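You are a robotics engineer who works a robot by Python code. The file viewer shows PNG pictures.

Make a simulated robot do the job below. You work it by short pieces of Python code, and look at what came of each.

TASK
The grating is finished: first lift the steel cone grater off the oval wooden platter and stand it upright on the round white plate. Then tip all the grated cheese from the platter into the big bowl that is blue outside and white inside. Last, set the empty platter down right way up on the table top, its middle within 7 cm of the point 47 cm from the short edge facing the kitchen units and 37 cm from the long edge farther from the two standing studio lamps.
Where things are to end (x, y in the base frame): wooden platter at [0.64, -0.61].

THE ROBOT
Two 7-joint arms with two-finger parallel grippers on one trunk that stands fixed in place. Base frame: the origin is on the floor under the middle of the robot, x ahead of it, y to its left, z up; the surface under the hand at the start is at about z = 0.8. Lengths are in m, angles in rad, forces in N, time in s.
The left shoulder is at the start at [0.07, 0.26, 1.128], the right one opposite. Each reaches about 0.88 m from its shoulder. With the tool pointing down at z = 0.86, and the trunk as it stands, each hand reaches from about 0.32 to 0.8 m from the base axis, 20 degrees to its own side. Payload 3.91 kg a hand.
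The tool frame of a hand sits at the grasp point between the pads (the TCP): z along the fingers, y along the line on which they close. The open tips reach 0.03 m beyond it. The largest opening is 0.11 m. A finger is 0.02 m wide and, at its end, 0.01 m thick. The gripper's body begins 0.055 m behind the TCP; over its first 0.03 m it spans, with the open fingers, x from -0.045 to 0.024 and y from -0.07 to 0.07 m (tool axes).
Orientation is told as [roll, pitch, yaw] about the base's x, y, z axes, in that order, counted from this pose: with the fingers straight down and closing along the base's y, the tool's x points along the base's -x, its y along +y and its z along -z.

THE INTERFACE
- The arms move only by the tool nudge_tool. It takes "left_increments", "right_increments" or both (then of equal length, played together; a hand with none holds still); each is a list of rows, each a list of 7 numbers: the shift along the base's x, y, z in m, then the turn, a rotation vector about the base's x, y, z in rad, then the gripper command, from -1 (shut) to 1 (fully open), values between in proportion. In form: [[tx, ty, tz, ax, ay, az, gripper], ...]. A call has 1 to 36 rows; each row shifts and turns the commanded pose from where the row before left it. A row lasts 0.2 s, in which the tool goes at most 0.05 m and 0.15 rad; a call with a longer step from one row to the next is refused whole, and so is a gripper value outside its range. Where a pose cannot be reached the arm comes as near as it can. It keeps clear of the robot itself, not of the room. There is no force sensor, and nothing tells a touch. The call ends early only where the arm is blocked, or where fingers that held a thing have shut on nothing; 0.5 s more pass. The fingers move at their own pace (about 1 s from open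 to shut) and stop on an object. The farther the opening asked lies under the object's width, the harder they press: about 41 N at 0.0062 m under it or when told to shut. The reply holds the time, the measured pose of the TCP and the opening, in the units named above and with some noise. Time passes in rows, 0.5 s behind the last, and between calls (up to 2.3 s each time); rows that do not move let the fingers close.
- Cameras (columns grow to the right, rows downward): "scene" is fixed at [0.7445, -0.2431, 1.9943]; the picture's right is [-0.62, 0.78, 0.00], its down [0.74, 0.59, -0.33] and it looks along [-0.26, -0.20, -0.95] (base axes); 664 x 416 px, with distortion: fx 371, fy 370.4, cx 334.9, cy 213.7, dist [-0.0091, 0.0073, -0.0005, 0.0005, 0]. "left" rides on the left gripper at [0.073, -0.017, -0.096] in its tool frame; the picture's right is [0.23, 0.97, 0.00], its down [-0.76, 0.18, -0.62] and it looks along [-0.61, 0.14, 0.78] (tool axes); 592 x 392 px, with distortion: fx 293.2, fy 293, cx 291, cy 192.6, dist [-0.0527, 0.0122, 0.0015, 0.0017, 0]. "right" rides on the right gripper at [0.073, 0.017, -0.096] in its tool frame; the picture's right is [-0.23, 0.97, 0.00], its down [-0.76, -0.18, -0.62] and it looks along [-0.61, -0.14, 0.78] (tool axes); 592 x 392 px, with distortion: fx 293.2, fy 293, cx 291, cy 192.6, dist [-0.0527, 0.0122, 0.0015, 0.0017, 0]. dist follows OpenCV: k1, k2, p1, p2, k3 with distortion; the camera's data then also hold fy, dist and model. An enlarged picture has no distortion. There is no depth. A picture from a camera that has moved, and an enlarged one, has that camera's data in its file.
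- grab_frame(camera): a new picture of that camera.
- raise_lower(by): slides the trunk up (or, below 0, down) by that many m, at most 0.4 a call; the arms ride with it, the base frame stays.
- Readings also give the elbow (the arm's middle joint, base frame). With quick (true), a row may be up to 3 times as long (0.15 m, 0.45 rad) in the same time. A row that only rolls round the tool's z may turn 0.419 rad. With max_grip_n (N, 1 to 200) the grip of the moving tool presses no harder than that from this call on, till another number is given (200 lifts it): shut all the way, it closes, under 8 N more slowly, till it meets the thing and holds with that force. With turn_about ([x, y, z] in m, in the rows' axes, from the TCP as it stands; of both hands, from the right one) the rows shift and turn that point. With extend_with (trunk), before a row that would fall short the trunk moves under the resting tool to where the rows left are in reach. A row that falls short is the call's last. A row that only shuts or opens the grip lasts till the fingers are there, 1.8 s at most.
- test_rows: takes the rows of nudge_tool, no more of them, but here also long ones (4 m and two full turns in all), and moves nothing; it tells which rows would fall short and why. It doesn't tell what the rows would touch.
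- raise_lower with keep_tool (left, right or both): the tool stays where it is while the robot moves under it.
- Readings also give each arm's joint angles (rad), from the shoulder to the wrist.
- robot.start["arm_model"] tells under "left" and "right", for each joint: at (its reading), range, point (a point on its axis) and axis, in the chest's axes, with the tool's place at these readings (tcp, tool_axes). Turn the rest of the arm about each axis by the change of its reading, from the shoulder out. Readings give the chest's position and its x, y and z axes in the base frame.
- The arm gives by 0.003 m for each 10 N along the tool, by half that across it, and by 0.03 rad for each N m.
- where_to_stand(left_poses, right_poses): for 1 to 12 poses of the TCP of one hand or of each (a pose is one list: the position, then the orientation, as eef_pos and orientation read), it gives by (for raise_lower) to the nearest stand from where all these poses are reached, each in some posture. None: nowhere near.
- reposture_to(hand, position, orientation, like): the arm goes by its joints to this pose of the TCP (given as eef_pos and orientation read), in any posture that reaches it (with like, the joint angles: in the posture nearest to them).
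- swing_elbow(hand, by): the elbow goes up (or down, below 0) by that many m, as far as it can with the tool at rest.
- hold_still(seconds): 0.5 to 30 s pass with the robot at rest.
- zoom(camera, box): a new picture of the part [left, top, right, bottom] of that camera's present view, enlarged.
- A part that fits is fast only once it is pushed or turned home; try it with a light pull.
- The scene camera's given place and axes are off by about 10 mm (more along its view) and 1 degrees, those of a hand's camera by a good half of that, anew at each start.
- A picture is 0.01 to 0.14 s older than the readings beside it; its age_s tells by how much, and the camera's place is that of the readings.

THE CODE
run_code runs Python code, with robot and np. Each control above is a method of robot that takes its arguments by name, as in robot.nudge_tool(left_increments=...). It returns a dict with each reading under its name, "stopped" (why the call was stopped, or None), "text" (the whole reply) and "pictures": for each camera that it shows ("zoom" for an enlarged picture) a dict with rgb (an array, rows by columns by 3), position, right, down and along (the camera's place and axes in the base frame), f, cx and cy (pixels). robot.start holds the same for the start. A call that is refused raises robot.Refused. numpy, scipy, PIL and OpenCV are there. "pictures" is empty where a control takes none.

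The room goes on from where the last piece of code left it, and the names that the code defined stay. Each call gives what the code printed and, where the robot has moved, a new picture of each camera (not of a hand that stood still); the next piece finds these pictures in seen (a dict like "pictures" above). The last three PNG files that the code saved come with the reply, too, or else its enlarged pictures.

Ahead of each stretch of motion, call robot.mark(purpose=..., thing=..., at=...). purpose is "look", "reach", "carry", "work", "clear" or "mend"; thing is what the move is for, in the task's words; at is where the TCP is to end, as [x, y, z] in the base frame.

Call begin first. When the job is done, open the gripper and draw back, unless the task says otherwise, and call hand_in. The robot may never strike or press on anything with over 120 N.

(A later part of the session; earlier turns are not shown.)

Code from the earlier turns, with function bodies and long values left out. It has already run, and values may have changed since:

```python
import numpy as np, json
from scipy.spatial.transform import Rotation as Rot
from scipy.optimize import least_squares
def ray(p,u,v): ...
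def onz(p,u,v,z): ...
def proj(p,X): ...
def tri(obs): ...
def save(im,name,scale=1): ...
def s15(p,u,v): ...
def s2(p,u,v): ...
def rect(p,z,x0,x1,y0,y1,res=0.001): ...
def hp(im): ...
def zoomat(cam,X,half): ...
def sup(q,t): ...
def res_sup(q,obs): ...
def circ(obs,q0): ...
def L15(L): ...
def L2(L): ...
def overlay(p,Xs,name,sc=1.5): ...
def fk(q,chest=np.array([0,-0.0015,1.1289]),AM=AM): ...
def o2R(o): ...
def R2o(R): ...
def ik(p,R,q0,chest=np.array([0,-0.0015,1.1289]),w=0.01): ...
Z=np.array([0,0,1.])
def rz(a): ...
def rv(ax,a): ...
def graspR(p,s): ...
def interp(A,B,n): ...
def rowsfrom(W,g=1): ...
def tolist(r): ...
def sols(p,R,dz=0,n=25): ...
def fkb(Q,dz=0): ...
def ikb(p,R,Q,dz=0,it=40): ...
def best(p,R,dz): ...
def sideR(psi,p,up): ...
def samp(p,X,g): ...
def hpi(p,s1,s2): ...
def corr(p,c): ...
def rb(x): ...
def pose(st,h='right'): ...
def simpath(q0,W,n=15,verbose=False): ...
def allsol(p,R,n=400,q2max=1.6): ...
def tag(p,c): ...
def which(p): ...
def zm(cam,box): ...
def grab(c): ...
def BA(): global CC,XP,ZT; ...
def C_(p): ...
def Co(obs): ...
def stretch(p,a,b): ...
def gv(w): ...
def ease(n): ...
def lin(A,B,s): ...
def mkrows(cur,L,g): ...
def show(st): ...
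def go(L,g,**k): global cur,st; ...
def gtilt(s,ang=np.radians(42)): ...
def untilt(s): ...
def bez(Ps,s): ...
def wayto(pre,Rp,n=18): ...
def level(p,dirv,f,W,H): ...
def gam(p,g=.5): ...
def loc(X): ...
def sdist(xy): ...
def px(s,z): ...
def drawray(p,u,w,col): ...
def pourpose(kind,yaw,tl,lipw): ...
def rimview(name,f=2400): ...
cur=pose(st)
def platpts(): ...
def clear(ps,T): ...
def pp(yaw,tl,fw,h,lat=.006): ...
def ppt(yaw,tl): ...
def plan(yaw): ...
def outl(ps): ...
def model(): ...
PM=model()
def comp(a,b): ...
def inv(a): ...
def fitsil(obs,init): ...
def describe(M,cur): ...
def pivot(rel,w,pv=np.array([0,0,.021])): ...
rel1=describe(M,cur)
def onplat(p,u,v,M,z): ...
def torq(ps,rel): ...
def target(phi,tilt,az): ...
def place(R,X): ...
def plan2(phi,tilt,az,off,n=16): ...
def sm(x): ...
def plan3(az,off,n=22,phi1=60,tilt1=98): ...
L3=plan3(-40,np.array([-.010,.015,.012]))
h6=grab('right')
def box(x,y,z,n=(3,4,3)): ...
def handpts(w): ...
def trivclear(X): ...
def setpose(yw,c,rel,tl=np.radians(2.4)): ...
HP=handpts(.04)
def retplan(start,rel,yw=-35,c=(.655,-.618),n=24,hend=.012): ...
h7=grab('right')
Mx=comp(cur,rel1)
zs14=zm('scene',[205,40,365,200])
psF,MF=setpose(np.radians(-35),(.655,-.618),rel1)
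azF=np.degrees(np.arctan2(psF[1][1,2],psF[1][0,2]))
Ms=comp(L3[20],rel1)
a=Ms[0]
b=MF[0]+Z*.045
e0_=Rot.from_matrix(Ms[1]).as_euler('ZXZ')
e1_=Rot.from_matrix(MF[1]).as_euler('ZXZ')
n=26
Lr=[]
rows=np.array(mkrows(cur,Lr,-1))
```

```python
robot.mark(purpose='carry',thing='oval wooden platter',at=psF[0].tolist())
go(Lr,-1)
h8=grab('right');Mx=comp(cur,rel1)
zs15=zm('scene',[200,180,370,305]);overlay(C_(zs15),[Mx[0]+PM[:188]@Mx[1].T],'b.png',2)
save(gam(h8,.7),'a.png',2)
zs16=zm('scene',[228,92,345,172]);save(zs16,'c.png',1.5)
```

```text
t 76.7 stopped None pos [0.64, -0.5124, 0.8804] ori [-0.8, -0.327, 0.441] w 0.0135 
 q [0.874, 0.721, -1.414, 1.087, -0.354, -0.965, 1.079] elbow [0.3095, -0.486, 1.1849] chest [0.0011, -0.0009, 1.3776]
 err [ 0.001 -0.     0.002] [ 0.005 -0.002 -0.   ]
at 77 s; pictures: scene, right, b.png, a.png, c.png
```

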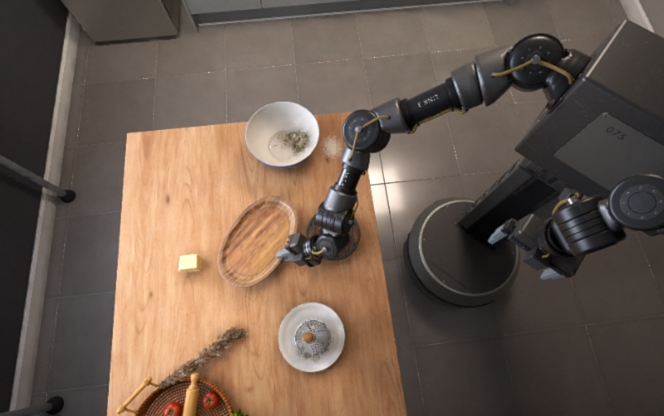

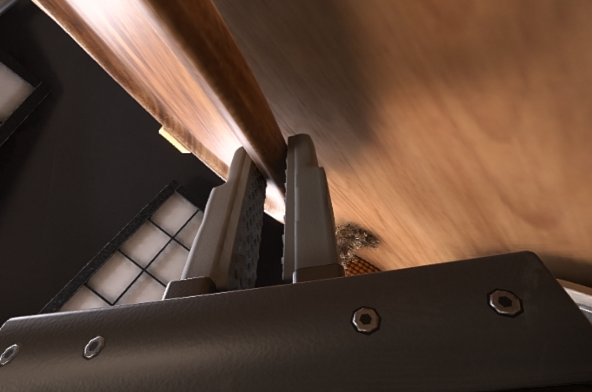

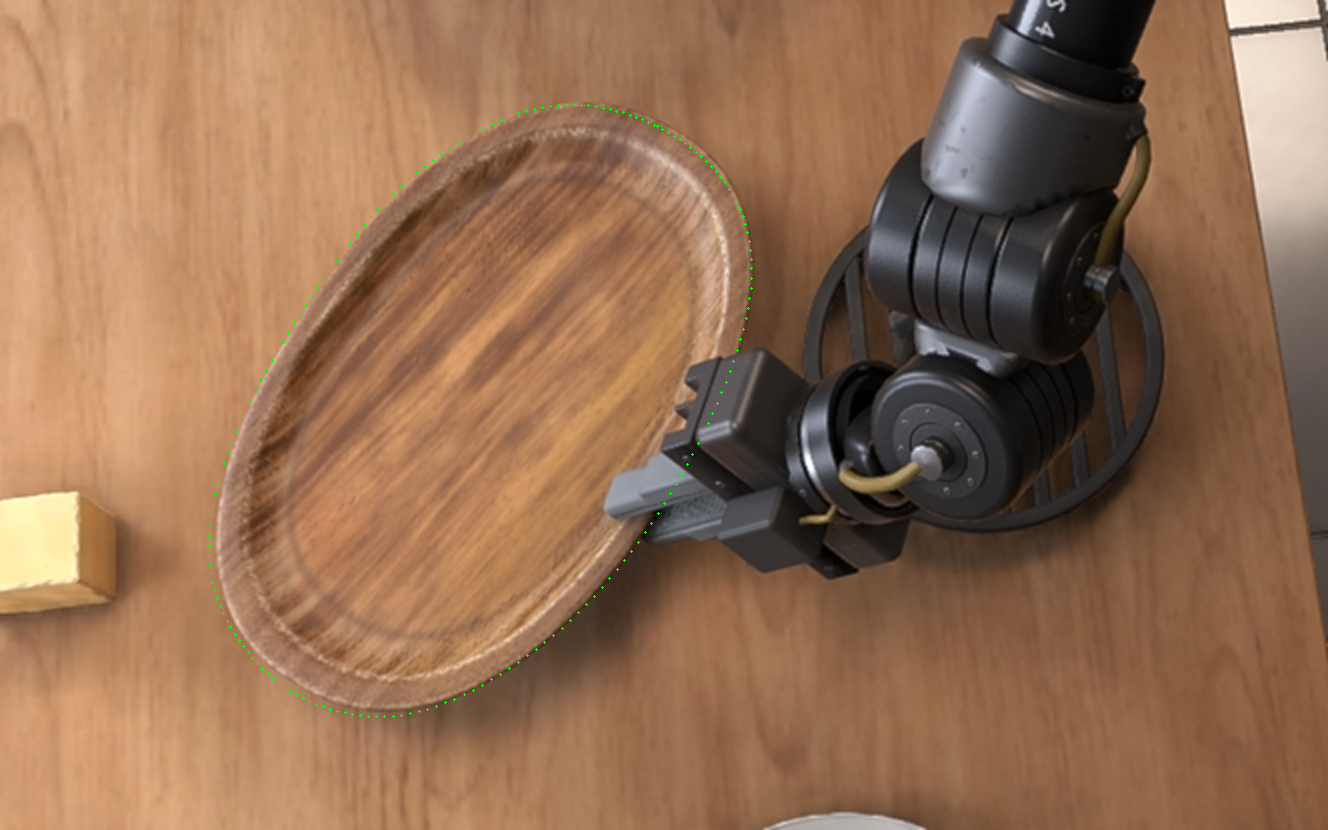

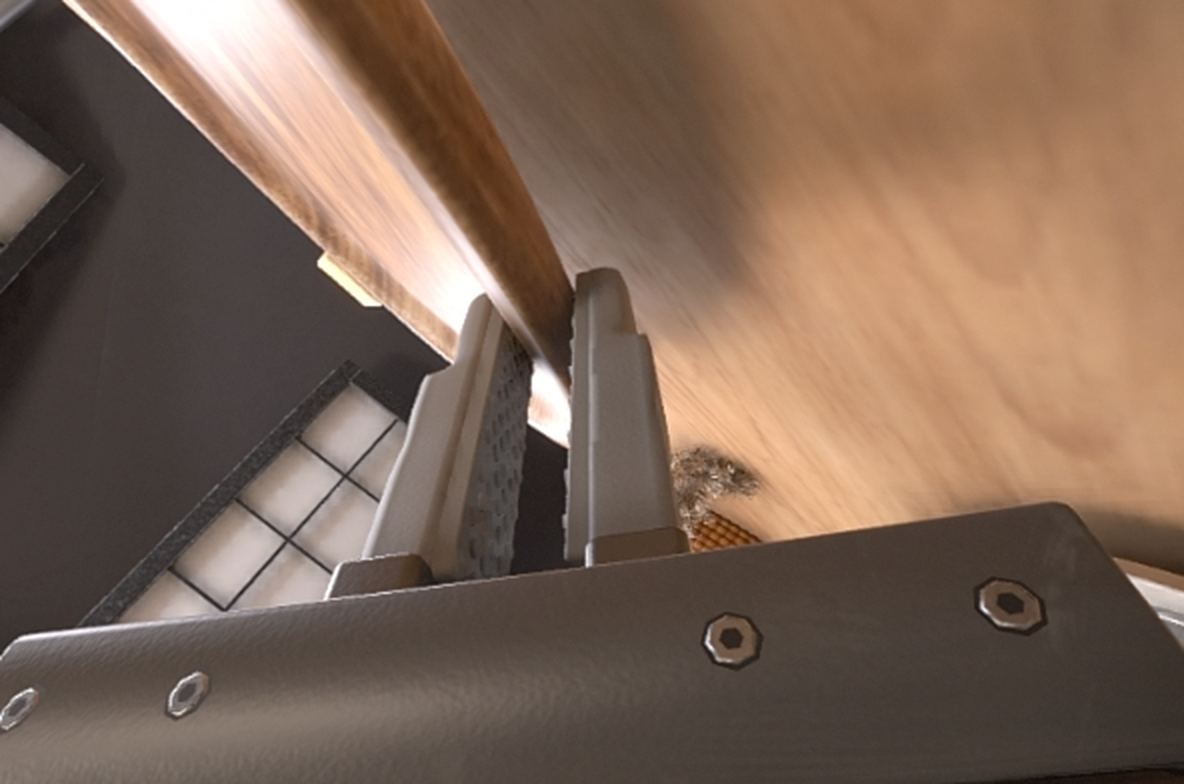

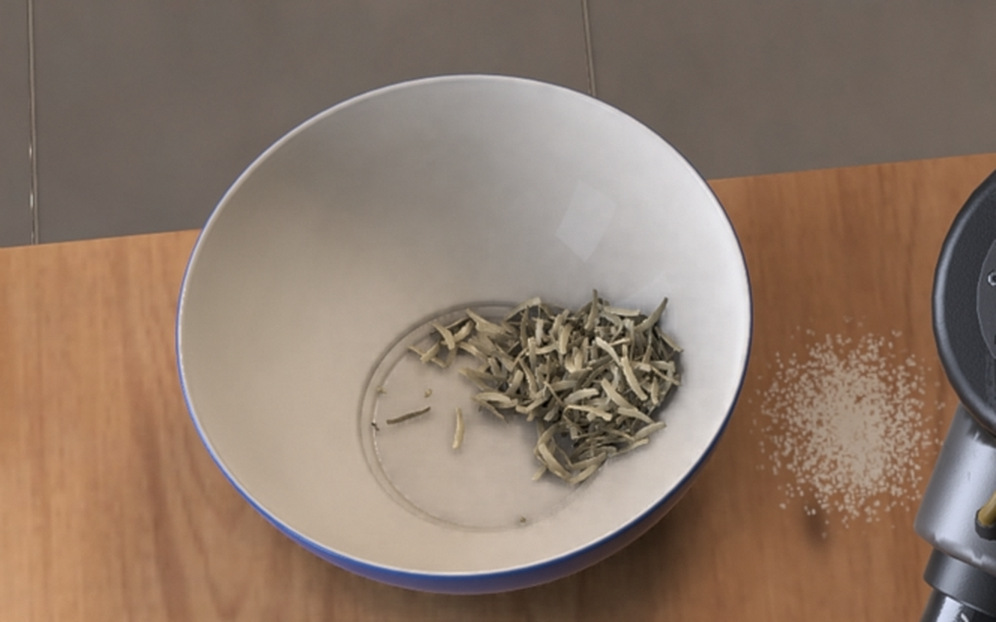

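```python
obs=[(zs15,L2([(580,102),(500,125),(420,175),(340,265),(268,375),(225,475),(217,550),(240,635),(300,690),(380,714),(460,695),(540,645),(610,572),(745,320),(750,240),(720,172),(660,122)])),
(h8,L2([(64,0),(130,73),(200,145),(290,228),(400,326),(445,362),(535,429),(565,447),(426,0),(468,72),(509,150),(545,224),(570,282)]))]
M,res=fitsil(obs,comp(cur,rel1));print(np.round(res*1000,1));rel2=describe(M,cur)
def fingerlow(ps,w):
    P=[[x,w/2+.005+.005*np.sin(a),.024+.005*np.cos(a)] for x in(-.009,.009) for a in np.linspace(0,1.57,6)]
    return (ps[0]+np.array(P)@ps[1].T)[:,2].min()
for tl in [1.5,2,2.4,2.8,3.2]:
    ps,Mm=setpose(np.radians(-35),(.655,-.618),rel2,np.radians(tl));X=ps[0]+handpts(.014)@ps[1].T
    print(tl,ps[0],round(fingerlow(ps,.0135),4),trivclear(X).round(3),Rot.from_matrix(ps[1]@cur[1].T).as_rotvec())
```

```text
[ 0.2 -2.  -1.4 -1.3 -0.4 -0.5 -1.8  0.4 -0.7  0.1 -0.2 -0.5 -2.5 -1.6 -1.3 -0.6  0.7 -0.5  1.3  2.   0.8  0.  -0.5 -0.9 -0.4 -0.1  0.5  0.3 -0.  -0.7]
slip rotvec (tool, deg) [13.577 24.23  -5.331]
normal [ 0.019 -0.048  0.999] tilt 3.0 long [ 0.986  0.166 -0.011] centre [ 0.654 -0.618  0.849] g in platter [ 0.011 -0.051 -0.999]
lowest [ 0.738 -0.687  0.844] rel bowl [ 0.406  0.104 -0.06 ] [ 0.071 -0.082  0.   ] clear 0.09741826071278185
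 tip corners in platter frame [[0.0242, 0.0863, 0.0164], [0.006, 0.0809, 0.01]]
 tip corners in platter frame [[0.0248, 0.0961, 0.0063], [0.0066, 0.0906, 0.0]]
1.5 [ 0.64  -0.512  0.832] 0.8008 0.01 [-0.022 -0.015  0.008]
2 [ 0.64  -0.512  0.834] 0.8025 0.013 [-0.014 -0.013  0.008]
2.4 [ 0.64  -0.513  0.835] 0.8038 0.014 [-0.007 -0.012  0.008]
2.8 [ 0.64  -0.513  0.836] 0.8051 0.015 [ 0.    -0.011  0.008]
3.2 [ 0.64  -0.513  0.838] 0.8064 0.016 [ 0.007 -0.01   0.008]
at 77 s; pictures: none, as the robot has not moved
```

```python
psF,MF=setpose(np.radians(-35.3),(.655,-.618),rel2,np.radians(2.0))
robot.mark(purpose='carry',thing='oval wooden platter',at=psF[0].tolist())
go([lin(cur,psF,s) for s in [.12,.36,.62,.82,.94,1]],-1)
h9=grab('right');save(gam(h9,.5),'a.png',2)
```

```text
t 78.3 stopped None pos [0.6409, -0.5114, 0.8347] ori [-0.822, -0.332, 0.448] w 0.0135 
 q [0.836, 0.618, -1.491, 0.878, -0.204, -0.866, 1.037] elbow [0.3147, -0.4546, 1.162] chest [0.0002, -0.0003, 1.3775]
 err [0.001 0.001 0.001] [-0.003 -0.    -0.003]
at 78 s; pictures: scene, right, a.png
```

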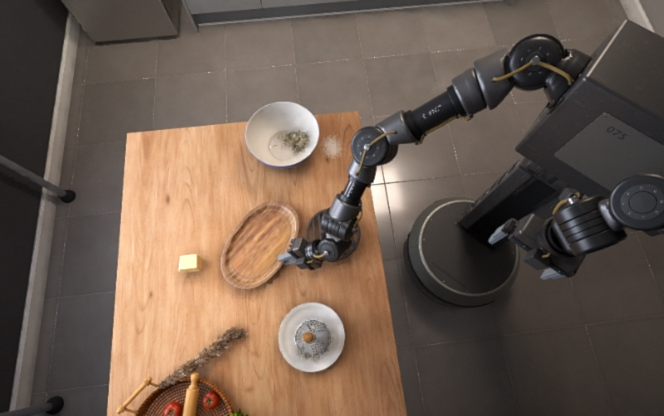

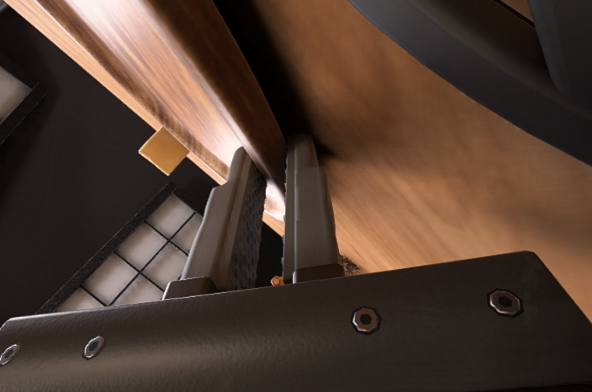

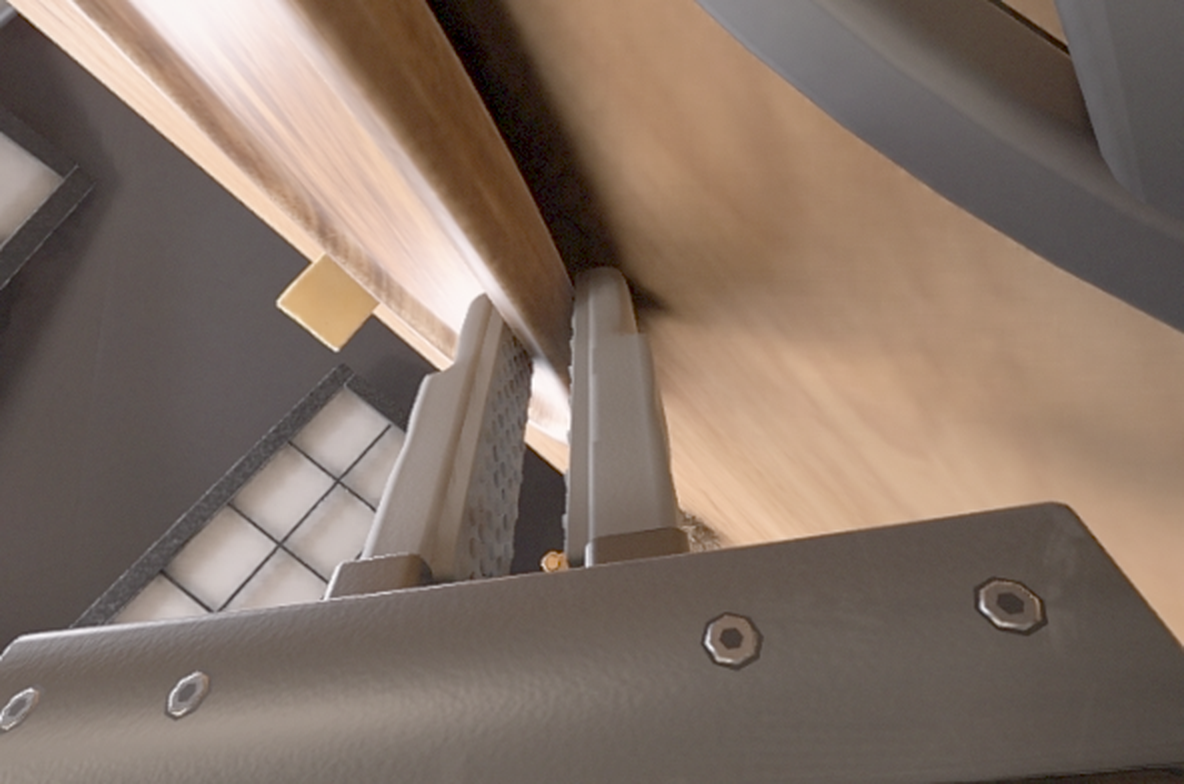

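```python
R=cur[1];y=R[:,1];outw=np.array([-.17,.985,0]);p0=cur[0];w0=.0135
Lz=[];gz=[]
for w,sh,o,h in [(.017,0,0,0),(.026,.003,.001,0),(.036,.008,.002,0),(.044,.013,.004,0),(.044,.0145,.011,0),(.044,.0145,.019,.003),(.044,.0145,.026,.012)]:
    Lz.append((p0-y*sh+outw*o+Z*h,R));gz.append(gv(w))
a=Lz[-1][0];end=np.array([.55,-.47,1.02])
for s in [.1,.24,.42,.6,.77,.9,.97,1]:
    Lz.append((bez([a,a+[-.01,.025,.07],end],s),R));gz.append(gv(.044+.066*s))
print([round(trivclear(p[0]+handpts((g+1)*.055)@p[1].T),3) for p,g in zip(Lz,gz)])
r=robot.test_rows(right_increments=mkrows(cur,Lz,gz))['text'];print(r);assert r.startswith('every')
robot.mark(purpose='clear',thing='oval wooden platter',at=end.tolist())
go(Lz,gz)
zs17=zm('scene',[200,180,370,305]);save(zs17,'a.png',2)
zs18=zm('scene',[255,285,375,385]);save(zs18,'b.png',1.5)
zs19=zm('scene',[200,70,390,210]);save(zs19,'c.png',2)
```

```text
[np.float64(0.013), np.float64(0.016), np.float64(0.018), np.float64(0.02), np.float64(0.02), np.float64(0.021), np.float64(0.029), np.float64(0.041), np.float64(0.058), np.float64(0.068), np.float64(0.086), np.float64(0.11), np.float64(0.13), np.float64(0.141), np.float64(0.146)]
every row is in reach
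t 81.8 stopped None pos [0.5482, -0.4691, 1.0186] ori [-0.821, -0.33, 0.453] w 0.1083 
 q [0.41, 0.689, -0.295, 1.801, -1.246, -1.562, 1.178] elbow [0.2174, -0.4951, 1.1172] chest [0.0007, -0.0003, 1.3775]
 err [-0.002  0.001 -0.001] [-0.     0.002  0.005]
at 82 s; pictures: scene, right, a.png, b.png, c.png
```

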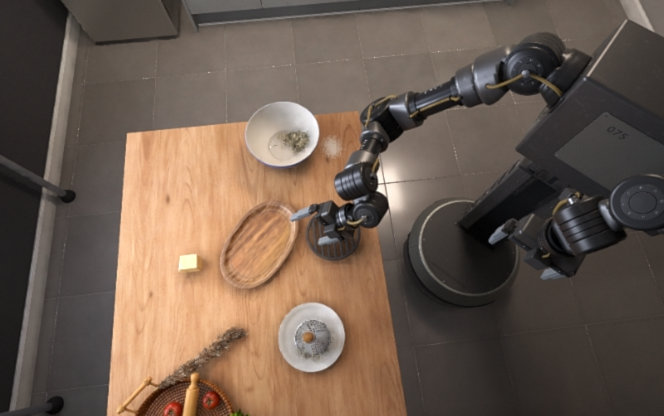

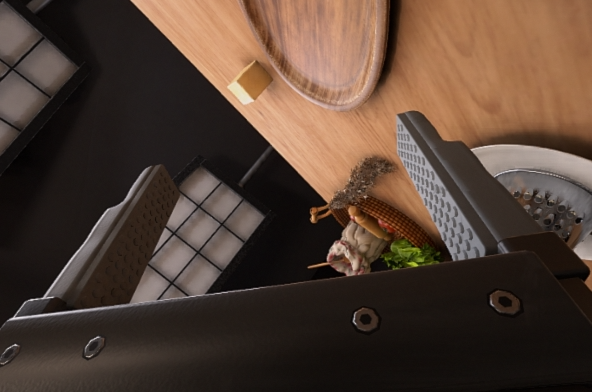

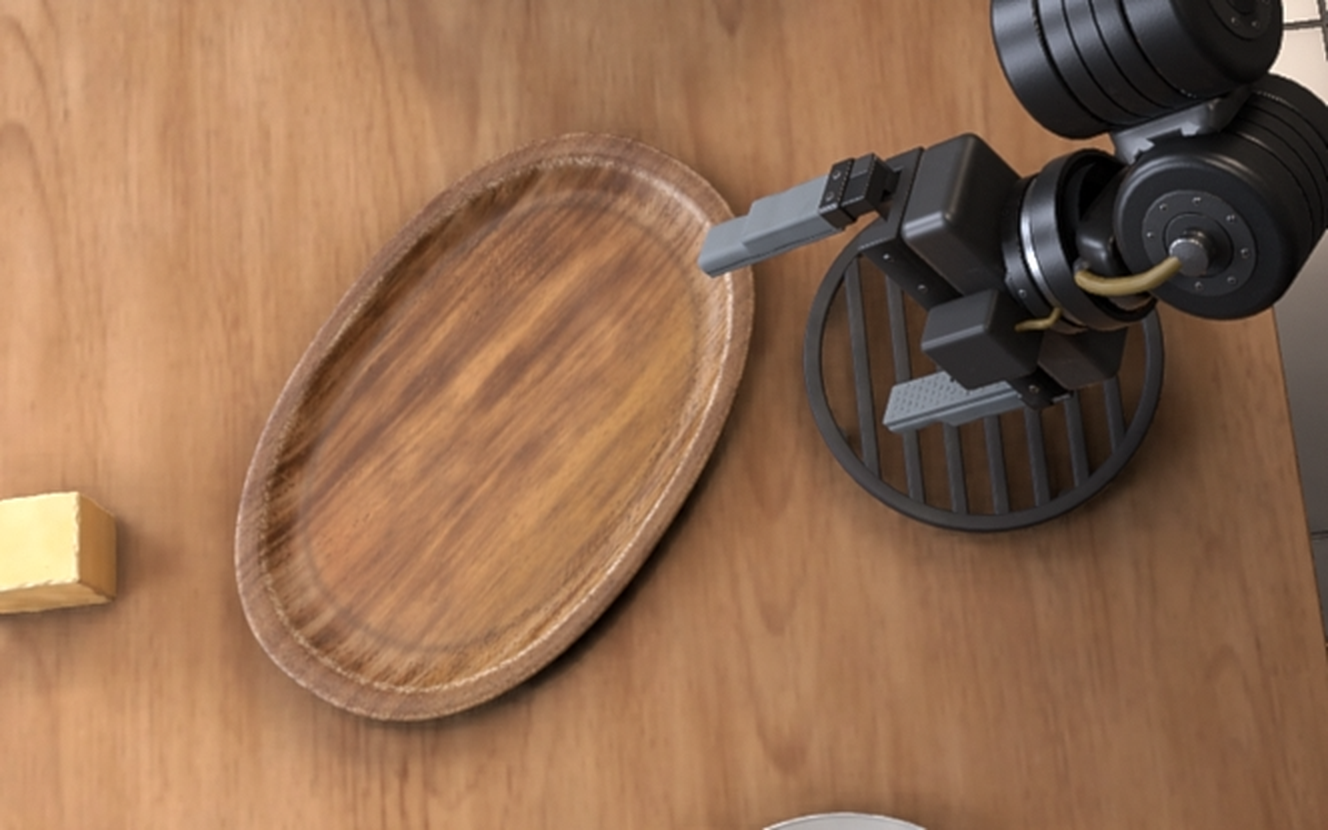

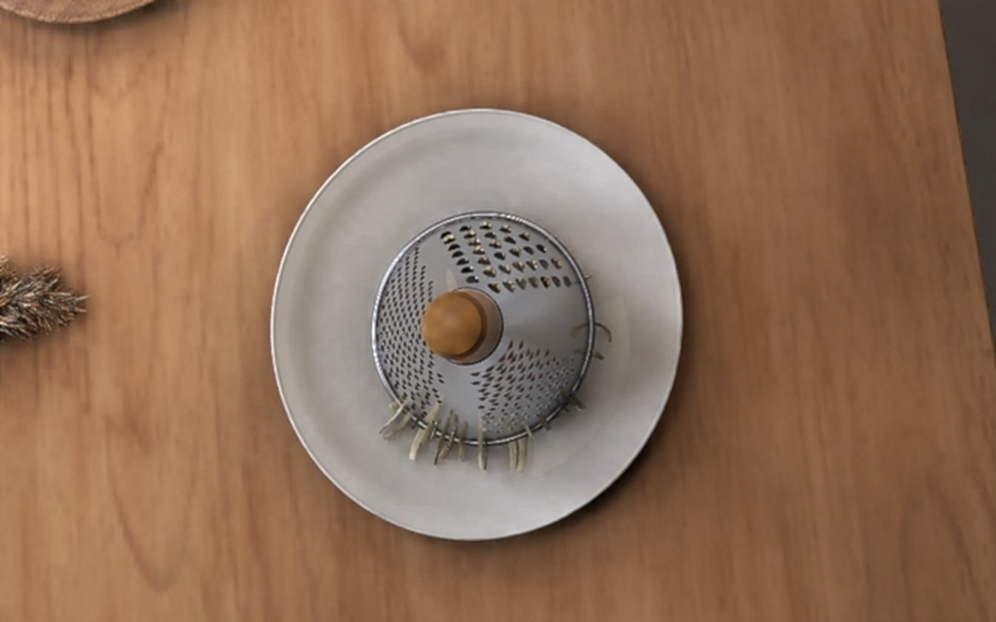

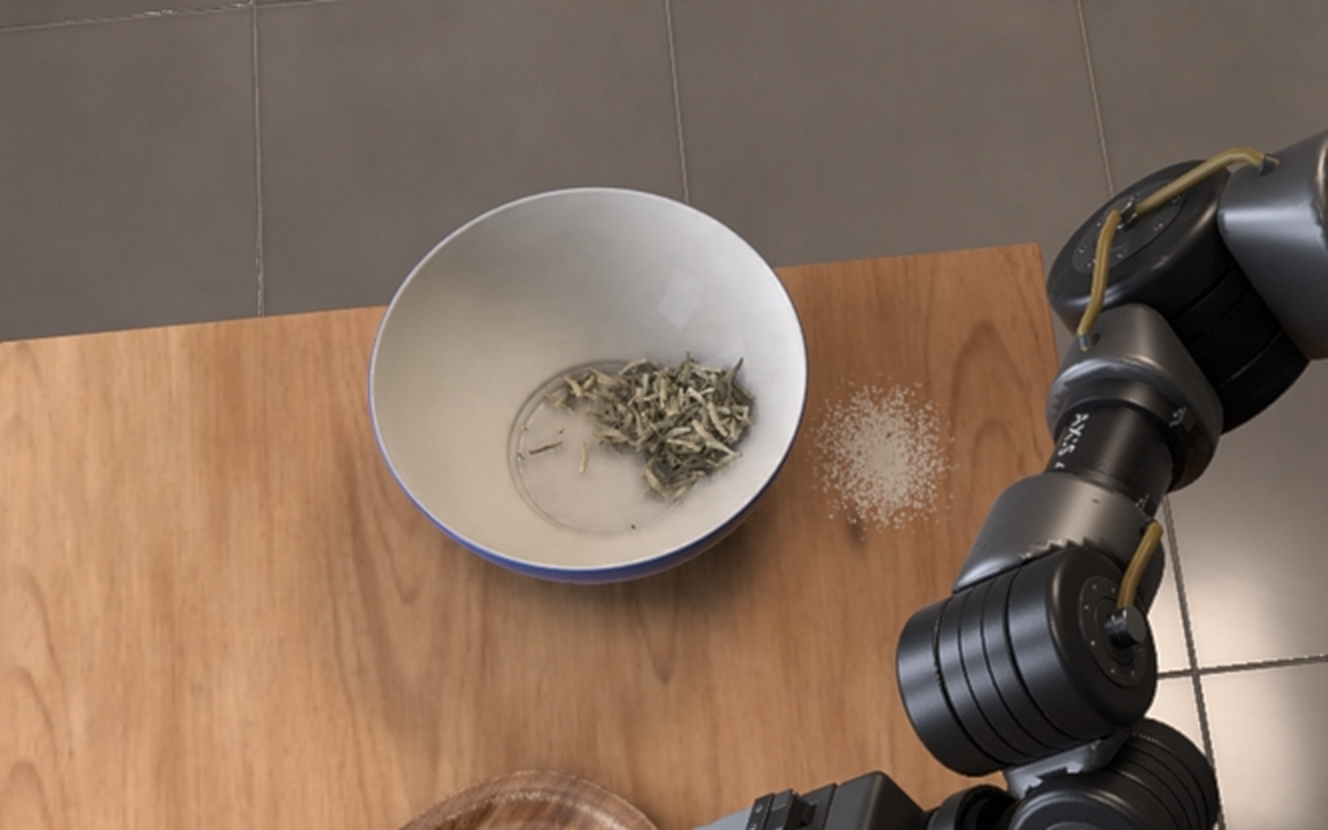

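```python
o=Co([(zs17,L2([(590,133),(510,152),(430,203),(350,292),(285,390),(245,485),(235,560),(260,648),(320,700),(400,722),(480,703),(560,655),(630,585),(700,480),(745,360),(753,290),(715,190),(665,153)]))])
f=least_squares(lambda q:res_sup([q[0],q[1],.816,*q[2:]],o),[.65,-.61,.157,.102,.17,2.2]);c=f.x[:2]
print(f.x,f.fun.std(),'off target',np.linalg.norm(c-[.64,-.61]))
sc=C_(grab('scene'))
def dl(a,b):
    a=onz(sc,*a,.8006)[:2];b=onz(sc,*b,.8006)[:2];d=(b-a)/np.linalg.norm(b-a);return abs(d[0]*(c-a)[1]-d[1]*(c-a)[0])
print('short edge',dl((127,133),(358,111.5)),'long edge',dl((358,111.5),(407,415)))
```

```text
[ 0.655 -0.621  0.158  0.102  0.141  2.238] 0.0005979051895776883 off target 0.018674220720265745
short edge 0.4713743004616776 long edge 0.3887247174547905
at 82 s; pictures: none, as the robot has not moved
```

Request:
hand_in()

```text
Handed in.
```

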